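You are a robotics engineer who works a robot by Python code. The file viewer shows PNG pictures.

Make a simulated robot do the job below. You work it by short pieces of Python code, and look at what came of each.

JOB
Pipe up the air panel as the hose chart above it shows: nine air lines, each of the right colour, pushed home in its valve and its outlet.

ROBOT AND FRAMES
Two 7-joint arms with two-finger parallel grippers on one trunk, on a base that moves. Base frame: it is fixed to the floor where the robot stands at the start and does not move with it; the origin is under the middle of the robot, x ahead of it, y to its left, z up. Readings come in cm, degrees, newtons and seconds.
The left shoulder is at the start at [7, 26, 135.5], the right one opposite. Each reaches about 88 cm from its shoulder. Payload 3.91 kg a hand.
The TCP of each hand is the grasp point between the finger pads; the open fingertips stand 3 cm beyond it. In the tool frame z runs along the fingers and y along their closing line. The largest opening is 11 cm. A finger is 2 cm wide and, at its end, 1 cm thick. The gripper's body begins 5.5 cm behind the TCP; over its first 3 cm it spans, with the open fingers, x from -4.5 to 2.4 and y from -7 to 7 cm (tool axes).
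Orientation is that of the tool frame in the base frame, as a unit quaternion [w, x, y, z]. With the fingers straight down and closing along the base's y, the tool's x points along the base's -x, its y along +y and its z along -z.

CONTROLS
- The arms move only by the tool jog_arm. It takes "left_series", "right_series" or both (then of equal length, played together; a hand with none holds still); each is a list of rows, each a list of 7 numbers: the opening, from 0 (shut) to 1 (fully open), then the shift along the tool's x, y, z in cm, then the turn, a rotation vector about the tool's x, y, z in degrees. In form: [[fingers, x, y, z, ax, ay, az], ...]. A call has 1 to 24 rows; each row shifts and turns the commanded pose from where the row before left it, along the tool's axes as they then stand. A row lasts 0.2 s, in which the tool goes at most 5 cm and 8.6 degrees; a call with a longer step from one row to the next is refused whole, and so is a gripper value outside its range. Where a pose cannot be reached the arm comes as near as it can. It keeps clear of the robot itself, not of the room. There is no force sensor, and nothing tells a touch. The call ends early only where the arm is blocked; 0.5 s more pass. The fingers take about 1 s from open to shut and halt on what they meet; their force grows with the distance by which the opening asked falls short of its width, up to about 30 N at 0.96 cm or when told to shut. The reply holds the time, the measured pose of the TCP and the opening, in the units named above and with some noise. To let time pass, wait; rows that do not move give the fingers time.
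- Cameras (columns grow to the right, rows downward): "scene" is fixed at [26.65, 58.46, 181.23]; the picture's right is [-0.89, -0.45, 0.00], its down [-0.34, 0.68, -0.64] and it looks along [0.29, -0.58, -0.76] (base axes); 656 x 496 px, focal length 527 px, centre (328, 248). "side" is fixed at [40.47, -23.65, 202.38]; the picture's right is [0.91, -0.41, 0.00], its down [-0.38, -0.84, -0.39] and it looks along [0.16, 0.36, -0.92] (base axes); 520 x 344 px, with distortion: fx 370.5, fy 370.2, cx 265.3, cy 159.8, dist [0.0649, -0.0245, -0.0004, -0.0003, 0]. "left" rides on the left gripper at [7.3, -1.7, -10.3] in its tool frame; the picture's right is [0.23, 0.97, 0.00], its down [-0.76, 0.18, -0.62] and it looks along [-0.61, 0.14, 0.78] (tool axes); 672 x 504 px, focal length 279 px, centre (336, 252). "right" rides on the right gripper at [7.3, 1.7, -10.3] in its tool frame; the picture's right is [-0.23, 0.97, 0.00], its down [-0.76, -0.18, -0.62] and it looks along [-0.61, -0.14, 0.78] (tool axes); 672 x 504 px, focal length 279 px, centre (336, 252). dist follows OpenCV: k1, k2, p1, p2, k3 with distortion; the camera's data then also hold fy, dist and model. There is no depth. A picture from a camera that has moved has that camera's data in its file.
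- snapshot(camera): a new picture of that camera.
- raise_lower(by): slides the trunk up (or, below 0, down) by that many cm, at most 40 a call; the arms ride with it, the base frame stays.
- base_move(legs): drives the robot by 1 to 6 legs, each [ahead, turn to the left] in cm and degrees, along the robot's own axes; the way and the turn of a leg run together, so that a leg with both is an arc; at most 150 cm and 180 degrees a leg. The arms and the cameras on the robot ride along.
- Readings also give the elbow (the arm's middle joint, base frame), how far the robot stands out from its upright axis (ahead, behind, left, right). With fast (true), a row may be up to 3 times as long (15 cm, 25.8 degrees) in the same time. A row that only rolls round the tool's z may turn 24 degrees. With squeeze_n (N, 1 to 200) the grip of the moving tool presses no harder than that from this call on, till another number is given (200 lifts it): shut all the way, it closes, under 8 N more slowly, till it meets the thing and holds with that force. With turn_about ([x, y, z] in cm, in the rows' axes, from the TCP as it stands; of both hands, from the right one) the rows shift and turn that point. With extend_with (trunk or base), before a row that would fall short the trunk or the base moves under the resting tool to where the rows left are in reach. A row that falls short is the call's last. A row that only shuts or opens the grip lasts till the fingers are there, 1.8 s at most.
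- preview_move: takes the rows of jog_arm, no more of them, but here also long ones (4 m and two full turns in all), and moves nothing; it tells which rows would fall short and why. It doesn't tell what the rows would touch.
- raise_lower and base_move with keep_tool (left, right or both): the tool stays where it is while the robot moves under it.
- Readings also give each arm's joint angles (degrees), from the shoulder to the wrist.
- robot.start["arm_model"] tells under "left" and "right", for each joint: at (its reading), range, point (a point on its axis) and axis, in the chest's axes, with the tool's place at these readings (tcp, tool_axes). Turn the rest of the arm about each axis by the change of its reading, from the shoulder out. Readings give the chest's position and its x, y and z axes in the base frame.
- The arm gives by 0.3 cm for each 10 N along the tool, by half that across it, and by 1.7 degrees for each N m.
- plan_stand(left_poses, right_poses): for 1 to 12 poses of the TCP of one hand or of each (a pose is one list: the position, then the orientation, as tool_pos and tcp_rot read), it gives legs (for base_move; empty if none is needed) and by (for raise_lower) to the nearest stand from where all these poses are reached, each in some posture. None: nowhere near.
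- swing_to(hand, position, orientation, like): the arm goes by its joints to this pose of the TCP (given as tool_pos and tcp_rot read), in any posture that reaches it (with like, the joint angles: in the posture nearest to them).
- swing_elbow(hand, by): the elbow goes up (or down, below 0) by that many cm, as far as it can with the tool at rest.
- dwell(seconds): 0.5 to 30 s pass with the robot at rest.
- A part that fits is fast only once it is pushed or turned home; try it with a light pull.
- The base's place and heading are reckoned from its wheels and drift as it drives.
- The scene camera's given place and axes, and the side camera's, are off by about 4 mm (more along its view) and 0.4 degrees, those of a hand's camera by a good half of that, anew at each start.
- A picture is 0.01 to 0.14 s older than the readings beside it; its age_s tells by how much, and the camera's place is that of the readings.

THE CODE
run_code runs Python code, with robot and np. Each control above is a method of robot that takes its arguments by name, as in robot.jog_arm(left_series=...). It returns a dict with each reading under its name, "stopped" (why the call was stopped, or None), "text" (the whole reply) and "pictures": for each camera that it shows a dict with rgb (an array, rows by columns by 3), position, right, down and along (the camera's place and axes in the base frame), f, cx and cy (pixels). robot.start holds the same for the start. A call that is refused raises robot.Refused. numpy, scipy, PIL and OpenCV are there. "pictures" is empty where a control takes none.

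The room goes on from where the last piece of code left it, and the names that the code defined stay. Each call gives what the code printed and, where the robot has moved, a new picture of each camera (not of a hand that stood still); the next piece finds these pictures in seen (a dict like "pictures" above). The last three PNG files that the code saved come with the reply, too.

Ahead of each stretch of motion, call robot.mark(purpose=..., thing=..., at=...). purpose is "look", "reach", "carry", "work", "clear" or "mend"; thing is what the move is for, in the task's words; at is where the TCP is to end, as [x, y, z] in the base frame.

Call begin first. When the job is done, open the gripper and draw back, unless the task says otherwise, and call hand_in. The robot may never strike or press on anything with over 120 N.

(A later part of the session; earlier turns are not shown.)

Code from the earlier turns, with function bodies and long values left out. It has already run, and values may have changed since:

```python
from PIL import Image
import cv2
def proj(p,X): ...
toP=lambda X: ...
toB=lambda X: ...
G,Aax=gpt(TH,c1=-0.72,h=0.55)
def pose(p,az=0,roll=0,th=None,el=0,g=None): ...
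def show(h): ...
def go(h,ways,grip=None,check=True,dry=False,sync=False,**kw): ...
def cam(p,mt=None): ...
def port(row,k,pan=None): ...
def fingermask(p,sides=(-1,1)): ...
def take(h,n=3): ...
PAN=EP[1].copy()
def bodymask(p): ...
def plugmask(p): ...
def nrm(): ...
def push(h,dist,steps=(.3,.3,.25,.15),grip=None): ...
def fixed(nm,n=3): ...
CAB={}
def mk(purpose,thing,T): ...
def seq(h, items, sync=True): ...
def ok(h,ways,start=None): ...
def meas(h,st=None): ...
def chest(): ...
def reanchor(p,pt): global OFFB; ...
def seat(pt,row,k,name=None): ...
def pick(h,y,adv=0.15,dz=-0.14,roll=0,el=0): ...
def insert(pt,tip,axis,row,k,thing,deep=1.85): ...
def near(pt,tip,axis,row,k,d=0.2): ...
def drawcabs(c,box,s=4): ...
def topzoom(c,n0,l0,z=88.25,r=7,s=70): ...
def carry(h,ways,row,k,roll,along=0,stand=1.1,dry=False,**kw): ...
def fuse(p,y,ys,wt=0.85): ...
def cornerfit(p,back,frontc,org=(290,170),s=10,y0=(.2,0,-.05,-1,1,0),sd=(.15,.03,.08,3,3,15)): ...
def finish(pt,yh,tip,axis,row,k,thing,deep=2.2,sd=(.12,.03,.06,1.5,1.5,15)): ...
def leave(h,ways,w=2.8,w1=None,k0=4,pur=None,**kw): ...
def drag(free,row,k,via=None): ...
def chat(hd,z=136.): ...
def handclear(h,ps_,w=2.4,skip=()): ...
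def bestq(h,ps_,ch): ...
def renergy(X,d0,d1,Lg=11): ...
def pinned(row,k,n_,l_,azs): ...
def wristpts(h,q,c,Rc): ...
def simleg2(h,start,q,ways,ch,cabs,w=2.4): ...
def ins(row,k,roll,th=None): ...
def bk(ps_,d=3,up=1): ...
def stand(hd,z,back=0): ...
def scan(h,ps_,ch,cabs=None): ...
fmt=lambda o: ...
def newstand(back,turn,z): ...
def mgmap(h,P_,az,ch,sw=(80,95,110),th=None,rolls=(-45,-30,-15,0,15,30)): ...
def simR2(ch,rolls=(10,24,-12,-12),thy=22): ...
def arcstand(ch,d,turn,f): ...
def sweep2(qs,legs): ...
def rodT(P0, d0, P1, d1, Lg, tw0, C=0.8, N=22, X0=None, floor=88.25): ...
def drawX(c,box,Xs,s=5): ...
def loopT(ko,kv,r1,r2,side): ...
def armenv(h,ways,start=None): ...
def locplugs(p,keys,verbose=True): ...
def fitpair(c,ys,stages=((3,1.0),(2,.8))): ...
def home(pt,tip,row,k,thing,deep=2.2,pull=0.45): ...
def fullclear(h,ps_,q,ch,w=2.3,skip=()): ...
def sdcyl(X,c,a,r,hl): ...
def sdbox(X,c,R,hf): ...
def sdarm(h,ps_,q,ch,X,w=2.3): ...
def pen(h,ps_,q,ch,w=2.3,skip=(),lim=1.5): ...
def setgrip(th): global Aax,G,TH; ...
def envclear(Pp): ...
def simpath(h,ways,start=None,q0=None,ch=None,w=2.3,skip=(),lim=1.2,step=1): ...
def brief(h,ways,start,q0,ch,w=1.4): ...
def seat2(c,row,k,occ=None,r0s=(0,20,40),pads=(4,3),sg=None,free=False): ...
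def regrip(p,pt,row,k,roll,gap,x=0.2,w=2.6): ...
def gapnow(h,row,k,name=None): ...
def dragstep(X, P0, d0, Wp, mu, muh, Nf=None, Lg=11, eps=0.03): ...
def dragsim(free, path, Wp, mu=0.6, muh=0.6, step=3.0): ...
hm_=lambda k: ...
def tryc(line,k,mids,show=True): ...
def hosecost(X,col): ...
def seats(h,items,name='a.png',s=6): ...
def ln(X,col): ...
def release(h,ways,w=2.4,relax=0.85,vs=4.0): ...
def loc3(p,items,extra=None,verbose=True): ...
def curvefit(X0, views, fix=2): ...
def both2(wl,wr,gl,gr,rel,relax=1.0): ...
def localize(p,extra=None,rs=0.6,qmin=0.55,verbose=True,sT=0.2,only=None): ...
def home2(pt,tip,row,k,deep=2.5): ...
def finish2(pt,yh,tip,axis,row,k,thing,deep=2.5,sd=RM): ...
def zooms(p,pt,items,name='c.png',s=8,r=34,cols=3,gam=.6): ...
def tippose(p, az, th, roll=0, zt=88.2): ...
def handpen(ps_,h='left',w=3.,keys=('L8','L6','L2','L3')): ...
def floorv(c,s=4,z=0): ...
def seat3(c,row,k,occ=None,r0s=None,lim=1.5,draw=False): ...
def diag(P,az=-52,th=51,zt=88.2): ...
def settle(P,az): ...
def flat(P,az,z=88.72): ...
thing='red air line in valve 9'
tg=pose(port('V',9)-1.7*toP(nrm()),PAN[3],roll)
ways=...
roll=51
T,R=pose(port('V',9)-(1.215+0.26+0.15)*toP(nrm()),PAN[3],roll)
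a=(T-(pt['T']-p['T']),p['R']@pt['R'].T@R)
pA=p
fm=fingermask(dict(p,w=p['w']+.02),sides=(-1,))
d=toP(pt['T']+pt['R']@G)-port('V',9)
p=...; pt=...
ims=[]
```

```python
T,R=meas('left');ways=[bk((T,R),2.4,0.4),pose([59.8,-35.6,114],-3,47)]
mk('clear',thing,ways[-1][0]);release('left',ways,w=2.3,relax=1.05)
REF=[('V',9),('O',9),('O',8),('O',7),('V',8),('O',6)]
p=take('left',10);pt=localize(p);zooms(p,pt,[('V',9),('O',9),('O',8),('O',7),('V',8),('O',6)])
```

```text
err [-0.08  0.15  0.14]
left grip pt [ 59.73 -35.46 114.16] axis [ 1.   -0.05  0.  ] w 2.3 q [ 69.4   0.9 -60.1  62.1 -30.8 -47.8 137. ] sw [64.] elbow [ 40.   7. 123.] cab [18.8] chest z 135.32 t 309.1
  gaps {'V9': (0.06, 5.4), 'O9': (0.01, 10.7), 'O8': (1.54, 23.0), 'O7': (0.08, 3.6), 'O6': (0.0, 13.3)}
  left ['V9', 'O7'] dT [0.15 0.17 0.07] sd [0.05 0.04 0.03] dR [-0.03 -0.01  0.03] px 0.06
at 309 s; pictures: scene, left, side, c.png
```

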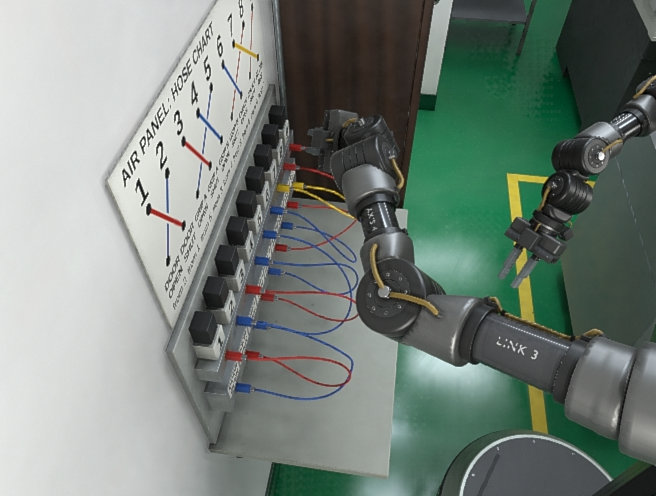

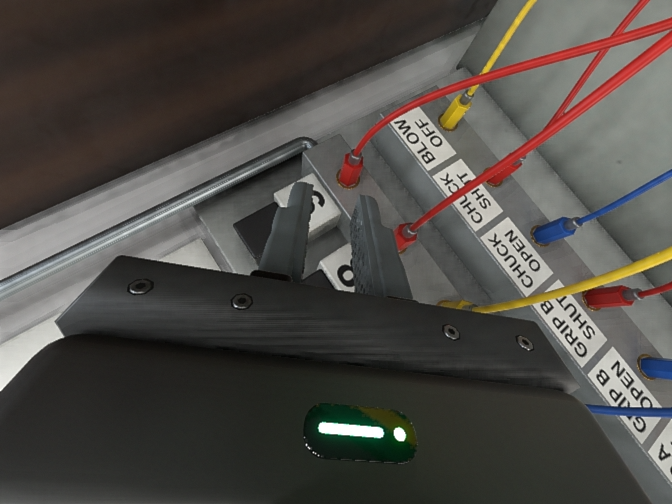

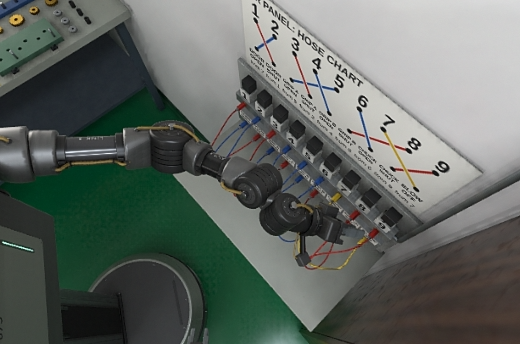

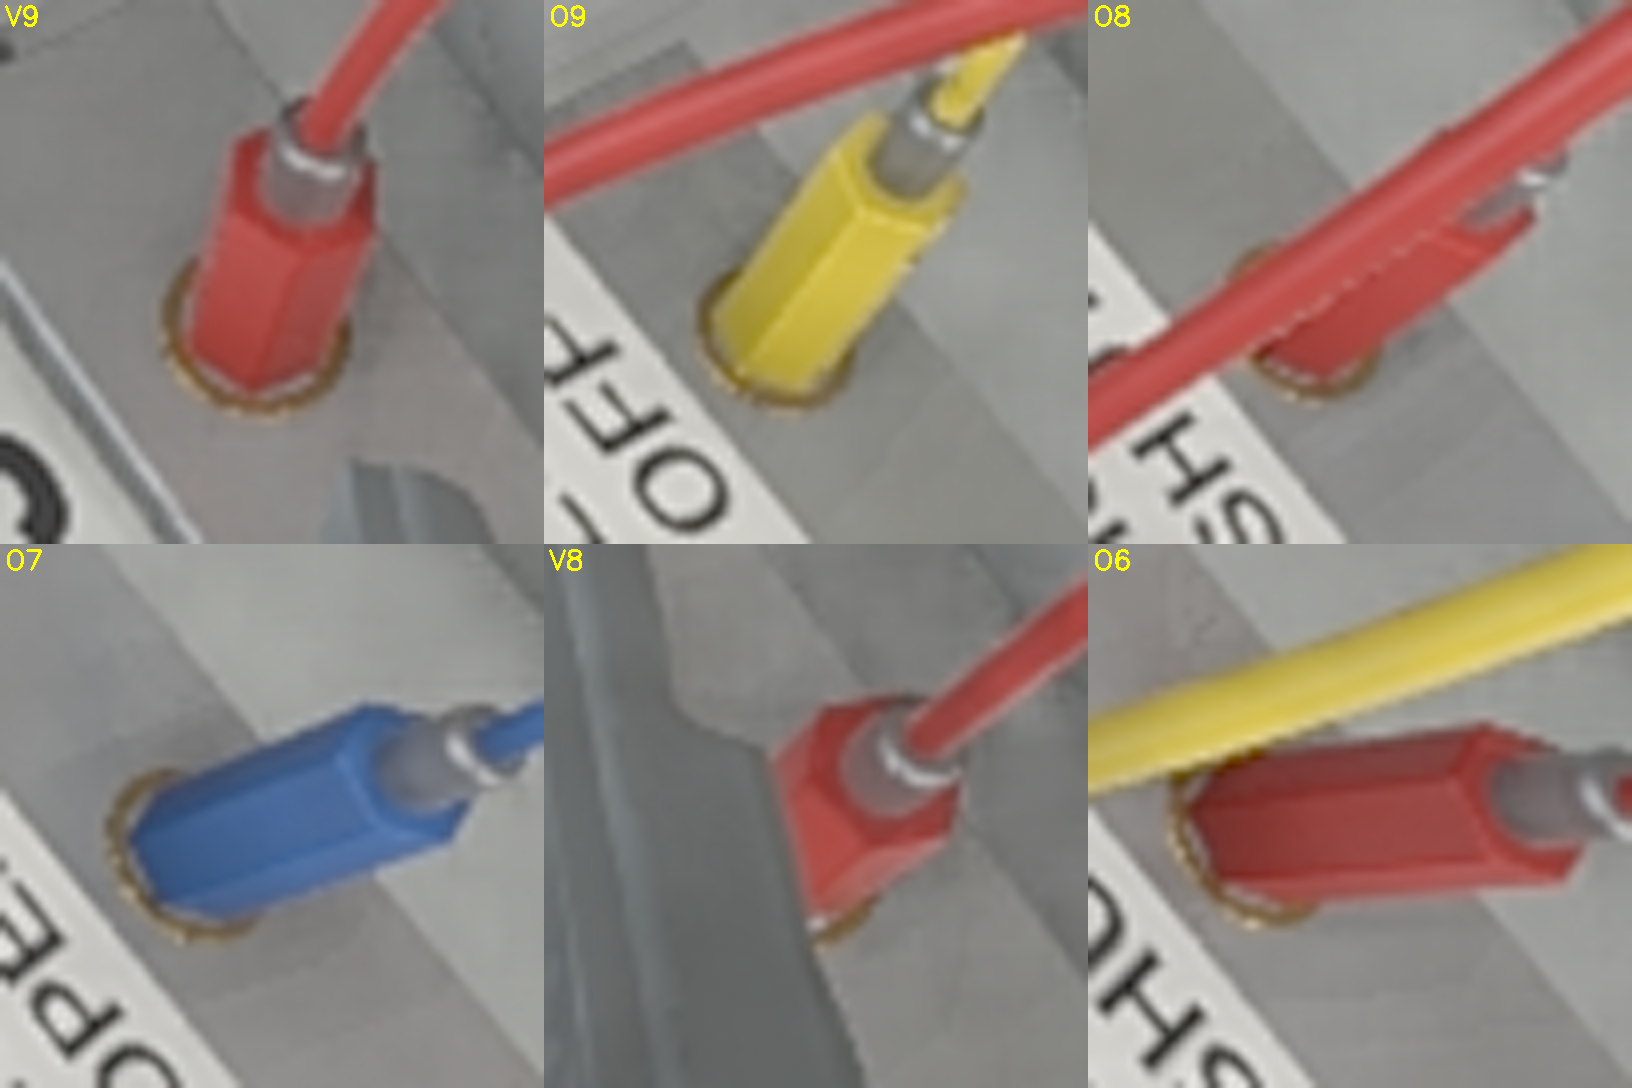

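```python
def viewq(ps_,items,h='left',w=2.3):
    q_=dict(p,T=ps_[0],R=ps_[1],w=w);c=cam(q_);oc=bodymask(q_)|fingermask(q_);out={}
    for row,k in items:
        P=toB(port(row,k));u=proj(c,P);d=P-c['position'];L=np.linalg.norm(d)
        vis=15<u[0]<657 and 25<u[1]<490 and not oc[int(u[1])-14:int(u[1])+14,int(u[0])-14:int(u[0])+14].any()
        if vis: out[row+str(k)]=(int(L),int(np.degrees(np.arccos(d@nrm()/L))))
    return out
IT=[('V',k) for k in range(1,10)]
for P_,az,ro,el in (([56,-5,116],-20,45,0),([55,-2,116],-25,45,0),([53,-4,115],-30,45,0),([54,0,116],-20,50,0),([50,-4,115],-30,45,0),([47,-4,114],-30,45,0)):
    v=pose(P_,az,ro);e,q,t=brief('left',[pose([56,-22,116.5],-15,47),v],meas('left'),None,chest(),2.3);print(P_,az,ro,t,viewq(v,IT))
```

```text
[56, -5, 116] -20 45 19(j5@7/9) c13.8 {'V5': (28, 43), 'V6': (32, 50), 'V7': (37, 56), 'V8': (42, 60), 'V9': (47, 64)}
[55, -2, 116] -25 45 19(j5@7/10) c13.8 {'V6': (35, 54), 'V7': (40, 58), 'V8': (45, 62), 'V9': (51, 65)}
[53, -4, 115] -30 45 20(j5@6/9) c13.8 {'V7': (40, 56), 'V8': (45, 60), 'V9': (50, 63)}
[54, 0, 116] -20 50 18(j7@6/10) c13.9 {'V5': (33, 47), 'V6': (37, 53), 'V7': (42, 57), 'V8': (47, 61), 'V9': (52, 64)}
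[50, -4, 115] -30 45 18(j5@6/9) c13.9 {'V8': (46, 57), 'V9': (51, 60)}
[47, -4, 114] -30 45 16(j4@9/10) c13.9 {'V5': (35, 37), 'V8': (48, 54), 'V9': (53, 58)}
at 309 s; pictures: none, as the robot has not moved
```

```python
import itertools
res=[]
for n_,l_,z_,az,ro in itertools.product((52,55,58),(-22,-18,-14,-10,-6,-2,2,6),(114,117,120),(-20,-10,0,10),(35,50,65)):
    v=pose([n_,l_,z_],az,ro);o=viewq(v,[('V',3),('V',4),('V',5),('V',8)])
    if all(k in o for k in('V3','V4','V5')): res.append((max(o[k][0]/np.sin(np.radians(o[k][1])) for k in('V3','V4','V5')),(n_,l_,z_,az,ro),o))
res.sort(key=lambda t:t[0]);print(len(res));cnt=0
for s_,(n_,l_,z_,az,ro),o in res[:60]:
    v=pose([n_,l_,z_],az,ro);e,q,t=brief('left',[pose([57,min(-24,l_-4),116.5],-10,47),v],meas('left'),None,chest(),2.3)
    if int(t.split('(')[0])>=10 and 'ERR' not in t: print(round(s_),(n_,l_,z_,az,ro),t,o);cnt+=1
    if cnt>14: break
```

```text
172
37 (58, -6, 120, -20, 65) 22(j7@4/9) c12.1 {'V3': (23, 39), 'V4': (25, 44), 'V5': (28, 50), 'V8': (42, 64)}
38 (58, -10, 120, -20, 50) 18(j5@7/8) c12.0 {'V3': (24, 39), 'V4': (24, 40), 'V5': (26, 45), 'V8': (38, 61)}
38 (58, -6, 120, -20, 50) 18(j5@8/9) c12.5 {'V3': (24, 39), 'V4': (25, 44), 'V5': (28, 49), 'V8': (41, 63)}
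38 (58, -2, 120, -20, 65) 21(j7@5/10) c12.2 {'V3': (24, 42), 'V4': (27, 48), 'V5': (31, 54), 'V8': (45, 66)}
39 (58, -2, 120, -20, 50) 18(j5@7/10) c13.0 {'V3': (25, 42), 'V4': (27, 47), 'V5': (31, 53), 'V8': (45, 65)}
39 (58, 2, 120, -20, 65) 20(j7@5/11) c12.2 {'V3': (26, 46), 'V4': (29, 52), 'V5': (33, 57), 'V8': (49, 68)}
40 (58, -2, 120, -10, 65) 17(j7@8/10) c14.1 {'V3': (24, 38), 'V4': (27, 43), 'V5': (30, 50)}
40 (58, -2, 120, -10, 50) 10(j7@8/10) c14.0 {'V3': (25, 39), 'V4': (27, 43), 'V5': (30, 49)}
40 (58, 2, 120, -20, 50) 17(j7@6/11) c13.3 {'V3': (26, 45), 'V4': (29, 51), 'V5': (33, 56), 'V8': (48, 67)}
40 (58, 2, 120, -10, 50) 10(j7@8/11) c14.0 {'V3': (26, 41), 'V4': (29, 47), 'V5': (32, 53)}
41 (58, 6, 114, -10, 50) 17(j7@6/12) c14.1 {'V3': (25, 39), 'V4': (29, 47), 'V5': (33, 54)}
41 (58, -6, 120, -10, 65) 18(j7@8/9) c14.1 {'V3': (24, 36), 'V4': (25, 40), 'V5': (28, 46), 'V8': (41, 61)}
41 (58, 6, 117, -10, 65) 19(j7@6/12) c14.1 {'V3': (26, 42), 'V4': (30, 50), 'V5': (34, 56)}
41 (58, -18, 117, -20, 35) 11(j5@5/6) c11.9 {'V3': (25, 40), 'V4': (23, 35), 'V5': (23, 34), 'V8': (31, 52)}
41 (58, 6, 117, -20, 50) 19(j7@6/12) c13.0 {'V3': (26, 46), 'V4': (30, 53), 'V5': (35, 58), 'V8': (51, 68)}
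at 309 s; pictures: none, as the robot has not moved
```

```python
v=pose([57,-16,118.5],-20,42);ways=[pose([58,-27,117],-12,45),v];print(viewq(v,IT));simpath('left',ways,w=2.3,lim=2.5,step=2)
mk('clear','air panel',v[0]);go('left',ways,sync=True)
REF=[('V',2),('V',3),('V',4),('V',5),('V',6),('V',7),('V',8),('V',9)]
p=take('left',12);pt=localize(p);REF=[('V',2),('V',3),('V',4),('V',5),('V',6),('V',7),('V',8),('V',9)];zooms(p,pt,REF,r=26,s=9,cols=4)
```

```text
{'V3': (25, 38), 'V4': (24, 35), 'V5': (24, 36), 'V7': (30, 48), 'V8': (33, 54), 'V9': (38, 58)}
   [ 59.3 -33.4 114.9] mg 27(j2) sw 62 hand 8.4 arm 14.3 {}
   [ 57.9 -25.8 117.1] mg 27(j7) sw 60 hand 9.0 arm 12.9 {}
   [ 57.2 -17.8 118.3] mg 15(j5) sw 61 hand 8.8 arm 12.5 {}
   [ 57.  -16.  118.5] mg 13(j5) sw 61 hand 8.8 arm 12.5 {}
err [ 0.08 -0.25  0.18] deg [0.09 0.07 0.21]
left grip pt [ 57.09 -16.24 118.67] axis [ 0.94 -0.34 -0.  ] w 2.3 q [ 65.3  26.8 -42.9  98.1 -70.1 -36.6 150.4] sw [62.] elbow [ 44.  24. 123.] cab [40.3] chest z 135.44 t 311.2
  gaps {'V3': (0.0, 3.3), 'V4': (0.07, 2.5), 'V5': (0.12, 2.1), 'V6': (0.19, 3.7), 'V7': (0.03, 5.0), 'V8': (0.07, 3.2), 'V9': (0.08, 3.4)}
  left ['V3', 'V4', 'V5', 'V6', 'V7', 'V8', 'V9'] dT [0.17 0.07 0.09] sd [0.04 0.03 0.03] dR [ 0.08 -0.    0.51] px 0.61
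Traceback (most recent call last):
  File "code240", line 4, in <module>
    p=take('left',12);pt=localize(p);REF=[('V',2),('V',3),('V',4),('V',5),('V',6),('V',7),('V',8),('V',9)];zooms(p,pt,REF,r=26,s=9,cols=4)
                                                                                                           ~~~~~^^^^^^^^^^^^^^^^^^^^^^^^^^
  File "code206", line 7, in zooms
    Image.fromarray(np.vstack([np.hstack(ims[i:i+cols]) for i in range(0,len(ims),cols)])).save(name)
                    ~~~~~~~~~^^^^^^^^^^^^^^^^^^^^^^^^^^^^^^^^^^^^^^^^^^^^^^^^^^^^^^^^^^^^
ValueError: all the input array dimensions except for the concatenation axis must match exactly, but along dimension 1, the array at index 0 has size 1836 and the array at index 1 has size 1872
at 311 s; pictures: scene, left, side
```

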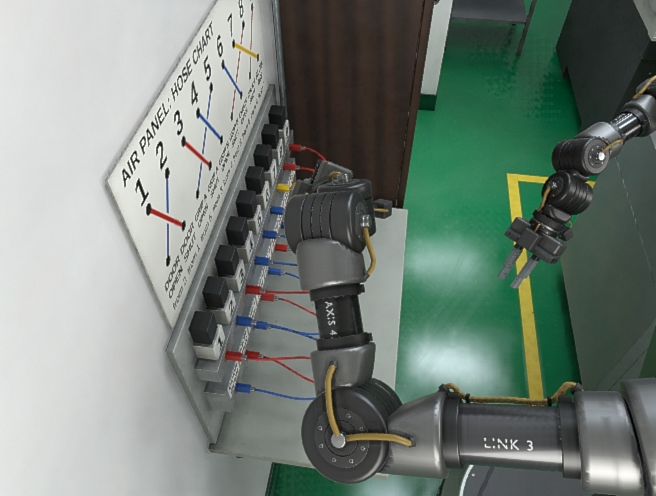

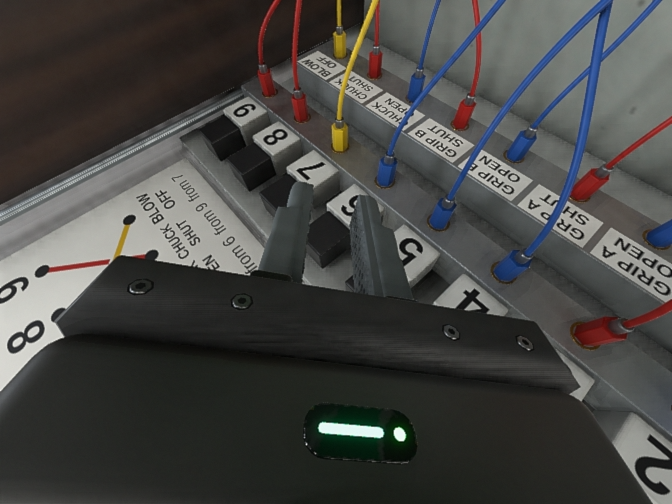

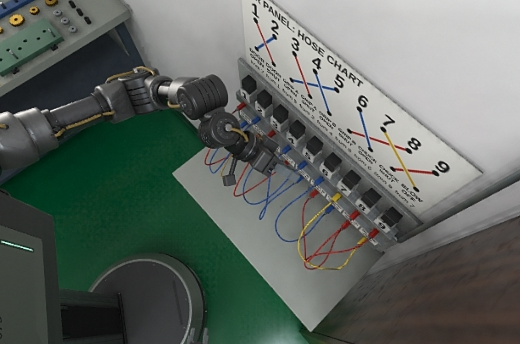

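```python
zooms(p,pt,[('V',3),('V',4),('V',5),('V',6),('V',7),('V',8),('V',9),('O',5)],r=24,s=10,cols=4)
REF=[('O',k) for k in range(4,10)];localize(dict(p));REF=[]
```

```text
gaps {'O4': (-0.27, 14.7), 'O5': (0.14, 3.0), 'O6': (0.04, 4.4), 'O7': (0.76, 14.8), 'O8': (0.06, 3.9), 'O9': (0.5, 4.6)}
  left ['O5', 'O6', 'O8', 'O9'] dT [0.22 0.18 0.07] sd [0.08 0.05 0.08] dR [ 0.02 -0.05 -0.04] px 2.39
at 311 s; pictures: c.png
```

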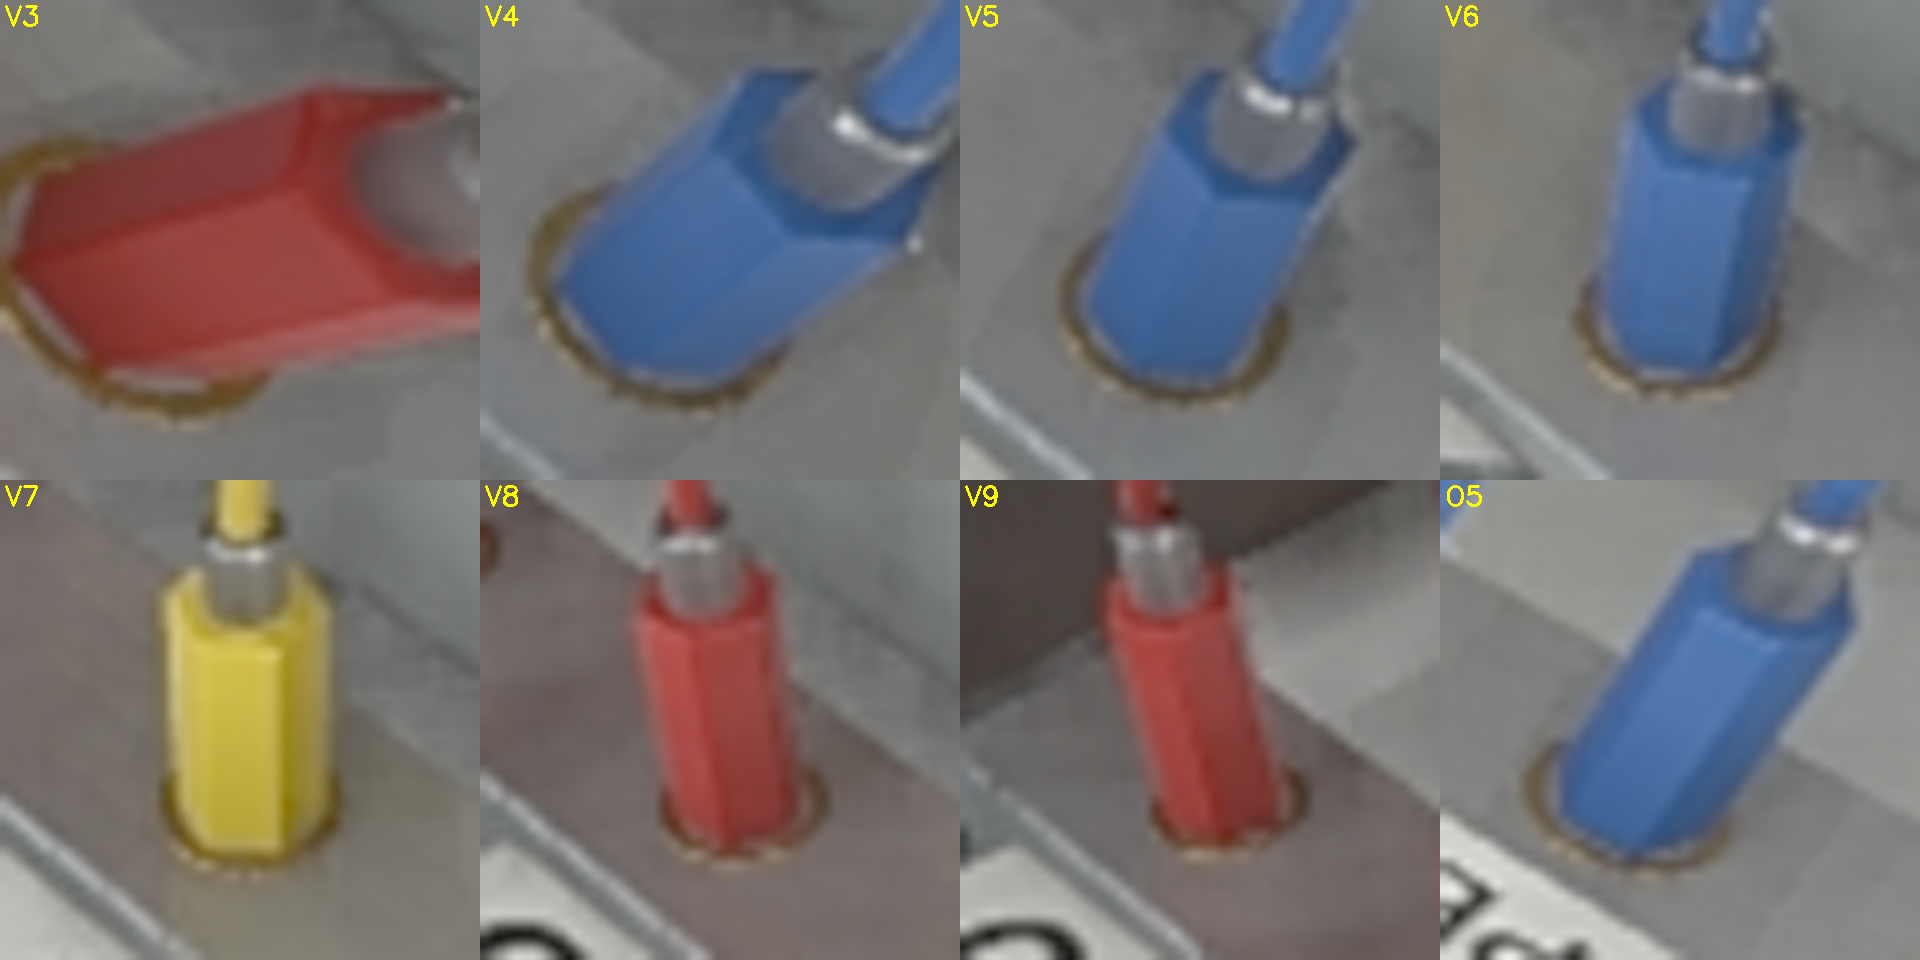

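```python
zooms(p,pt,[('O',4),('O',6),('O',7),('O',8),('O',9),('O',5)],r=20,s=10,cols=3)
for ways in ([pose([48,-16,116],-38,45),pose([38,-15,109],-60,35),pose([32,-13,102],-72,20)],[pose([48,-15,116],-38,48),pose([38,-10,108],-58,35),pose([33,-6,100],-68,15)]):
    simpath('left',ways,w=5,lim=3,step=2);print(ok('left',ways))
show('right')
```

```text
[ 55.3 -16.2 118.1] mg 14(j5) sw 61 hand 9.8 arm 13.1 {}
   [ 48.6 -16.  115.9] mg 15(j5) sw 60 hand 13.8 arm 15.3 {}
   [ 42.7 -15.5 112.3] mg 14(j5) sw 62 hand 17.5 arm 17.4 {}
   [ 37.3 -14.7 108. ] mg 13(j5) sw 64 hand 21.2 arm 18.8 {}
   [ 33.  -13.3 103.1] mg 11(j5) sw 66 hand 18.0 arm 20.4 {}
   [ 32. -13. 102.] mg 11(j5) sw 66 hand 17.2 arm 19.9 {}
True
   [ 55.2 -16.  118.1] mg 14(j5) sw 61 hand 9.8 arm 13.1 {}
   [ 48.4 -14.8 115.8] mg 16(j5) sw 59 hand 13.8 arm 15.2 {}
   [ 42.1 -12.  111.3] mg 15(j5) sw 62 hand 17.9 arm 17.7 {}
   [ 37.   -9.1 106.2] mg 13(j5) sw 66 hand 20.0 arm 19.8 {}
   [ 33.7  -6.6 101.1] mg 11(j5) sw 69 hand 16.5 arm 22.4 {}
   [ 33.  -6. 100.] mg 11(j5) sw 70 hand 15.8 arm 22.0 {}
True
right grip pt [ 15.72 -24.51  89.92] axis [0.68 0.73 0.01] w 2.37 q [ 41.9  54.9 -80.5 123.6 -37.7 -20.4  60.4] sw [95.] elbow [-12. -56. 118.] cab [27.2] chest z 135.44 t 311.2
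at 311 s; pictures: scene, side, c.png
```

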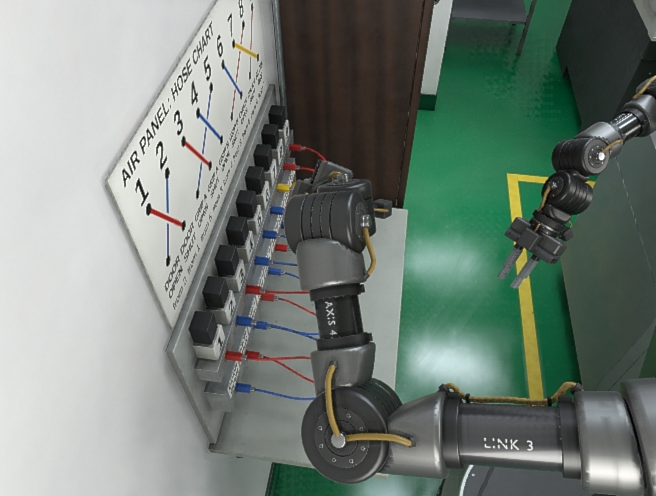

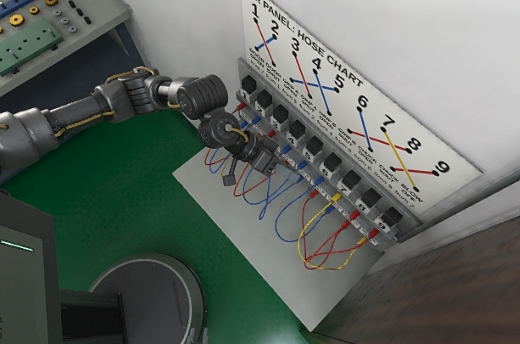

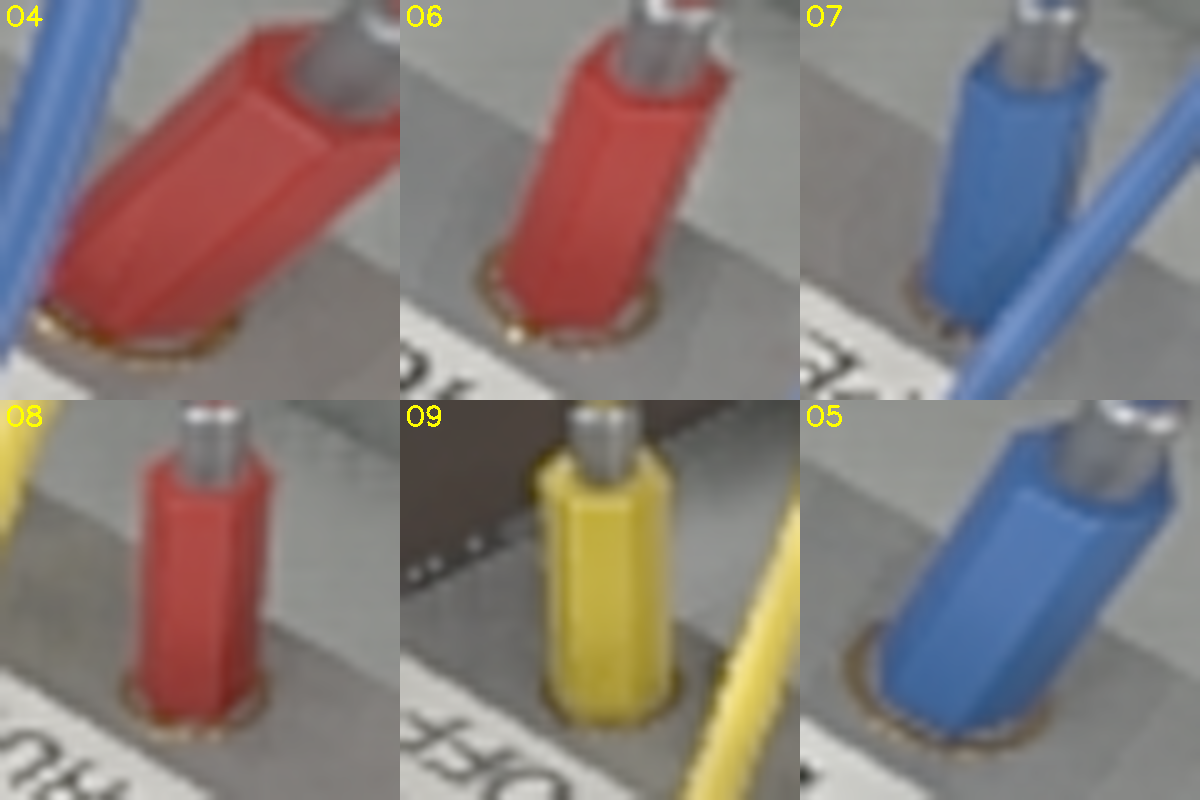

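```python
ways=[pose([48,-15,116],-38,48),pose([38,-10,108],-58,35),pose([32,-7,101],-70,18)]
mk('clear','air panel',ways[-1][0]);go('left',ways,grip=0.6,sync=True)
S=fixed('scene',6);D=fixed('side',6)
Image.fromarray(cv2.resize(D['rgb'][0:300,180:500].astype(np.uint8),None,fx=4.5,fy=4.5,interpolation=cv2.INTER_CUBIC)).save('a.png')
Image.fromarray(cv2.resize(S['rgb'][90:440,170:420].astype(np.uint8),None,fx=4,fy=4,interpolation=cv2.INTER_CUBIC)).save('b.png')
for nm_,c in (('scene',S),('side',D)):
    print(nm_,{row+str(k):round(float(seat2(c,row,k,None,pads=(3,2),sg=.8)[0]),2) for row in 'VO' for k in range(1,10)})
```

```text
err [-0.29  0.18 -0.04] deg [-0.   -0.04 -0.17]
left grip pt [ 31.71  -6.82 100.96] axis [ 0.34 -0.94  0.  ] w 6.55 q [ 44.5  37.6 -54.7 131.1 -70.5 -31.3 117.4] sw [72.] elbow [ 38.  33. 114.] cab [49.1] chest z 135.44 t 313.7
scene {'V1': 0.04, 'V2': 0.16, 'V3': 0.09, 'V4': 0.21, 'V5': 0.25, 'V6': 0.29, 'V7': 0.24, 'V8': 0.33, 'V9': 0.35, 'O1': 0.09, 'O2': 0.26, 'O3': -1.38, 'O4': 0.19, 'O5': 0.26, 'O6': 0.25, 'O7': 0.32, 'O8': 0.33, 'O9': 0.46}
side {'V1': -0.02, 'V2': 0.11, 'V3': 0.01, 'V4': 0.16, 'V5': 0.11, 'V6': 0.14, 'V7': 0.05, 'V8': 0.11, 'V9': 0.15, 'O1': 0.12, 'O2': 0.16, 'O3': 0.14, 'O4': 0.08, 'O5': 0.13, 'O6': 0.1, 'O7': 0.19, 'O8': 0.12, 'O9': 0.13}
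at 314 s; pictures: scene, left, side, a.png, b.png
```

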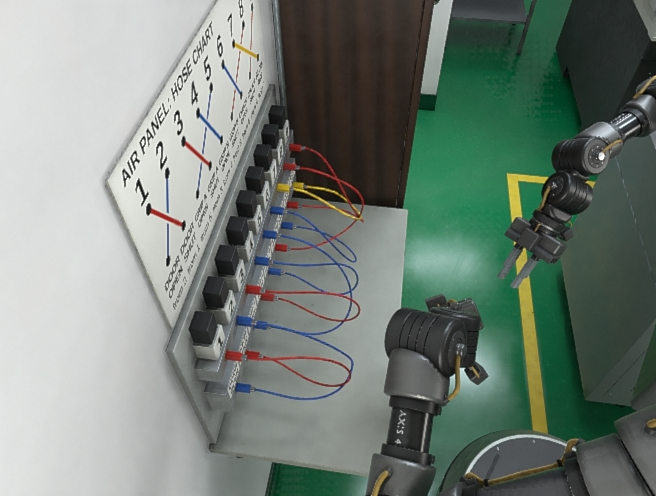

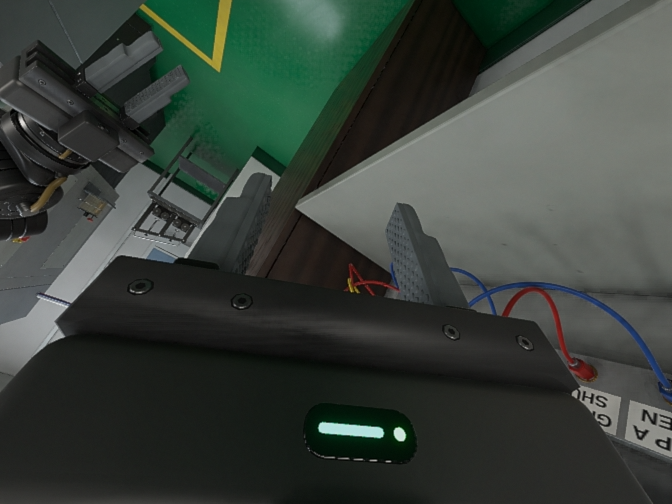

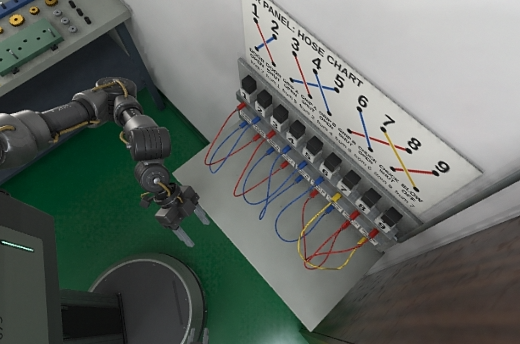

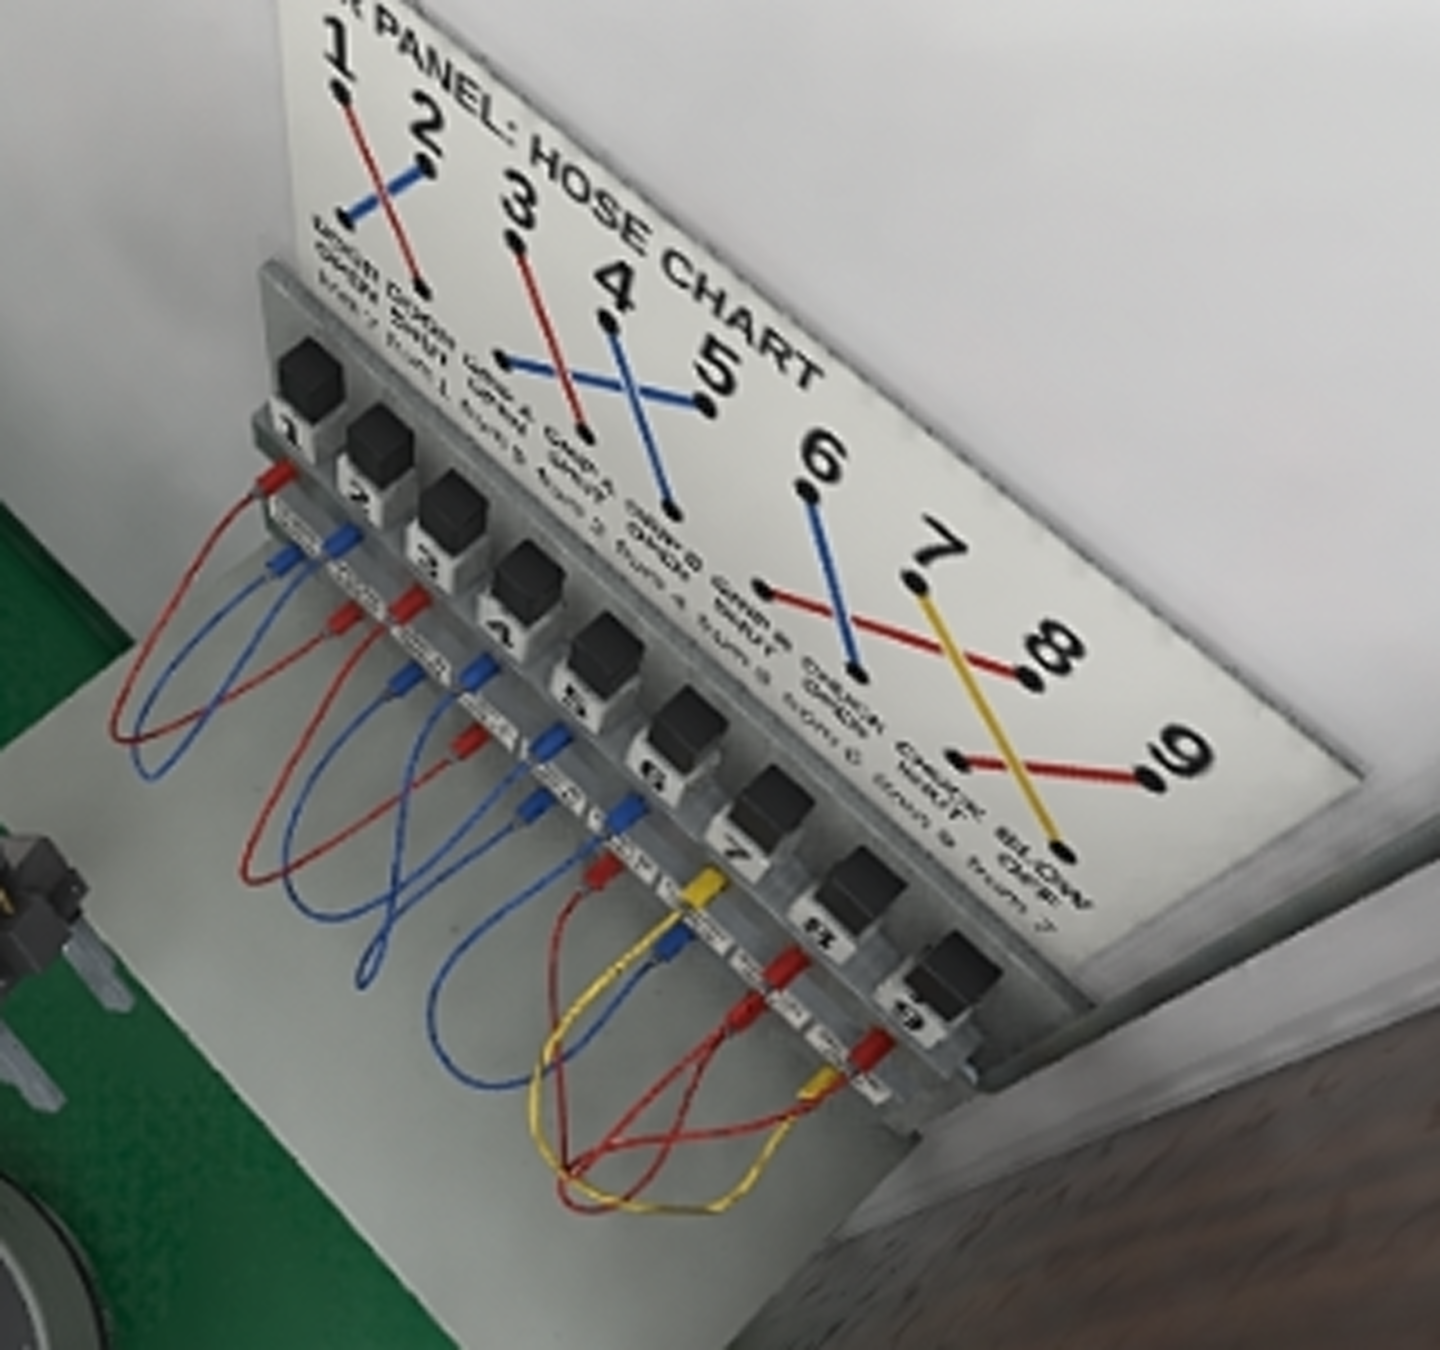

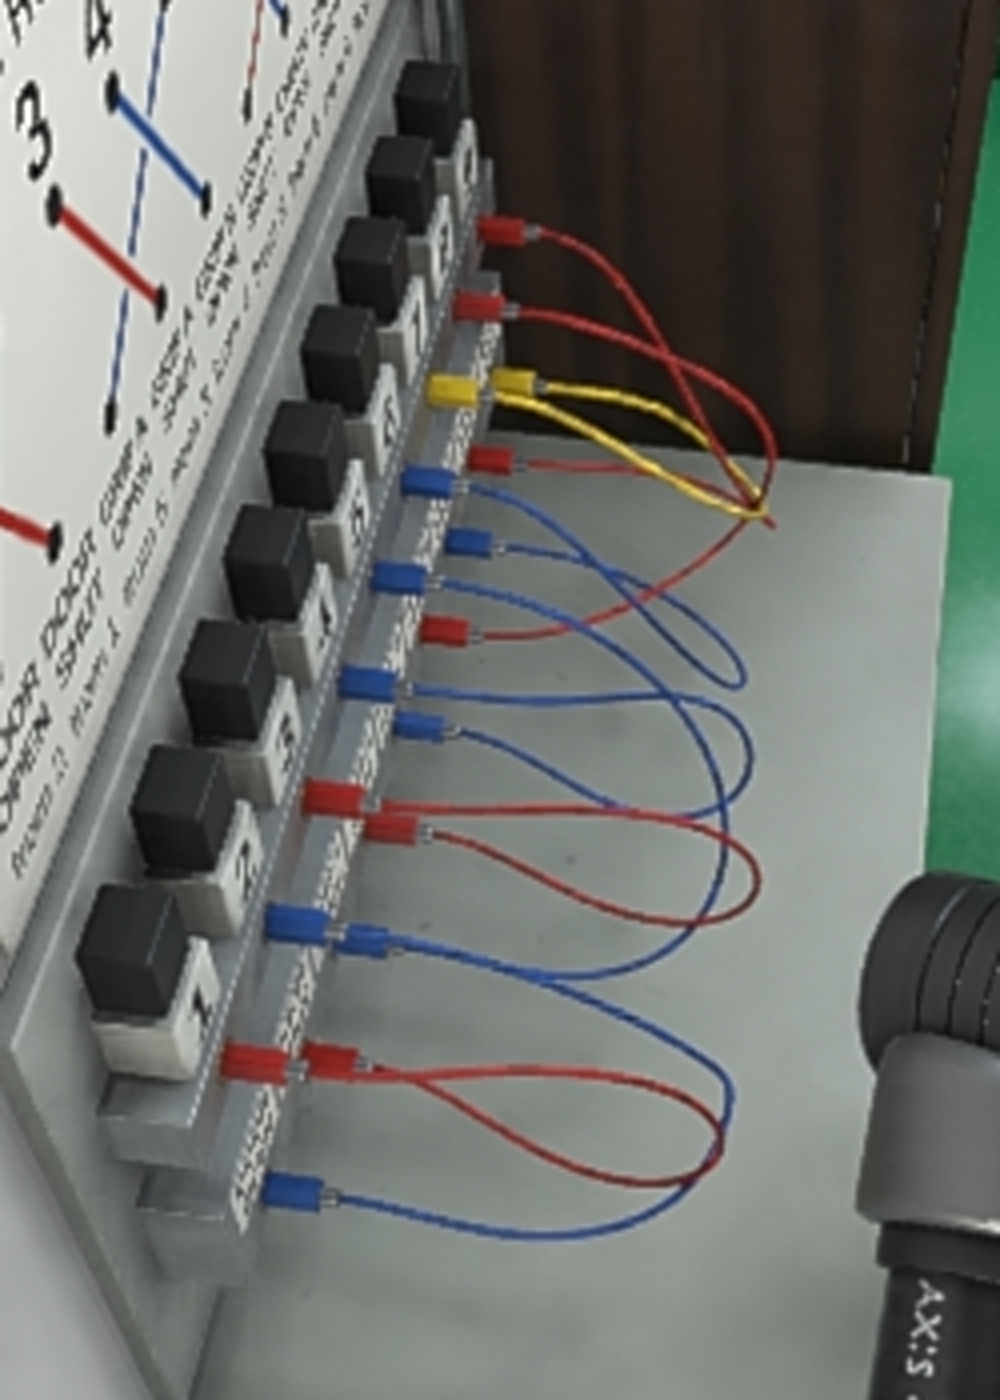

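Request:
hand_in()

```text
Handed in.
```

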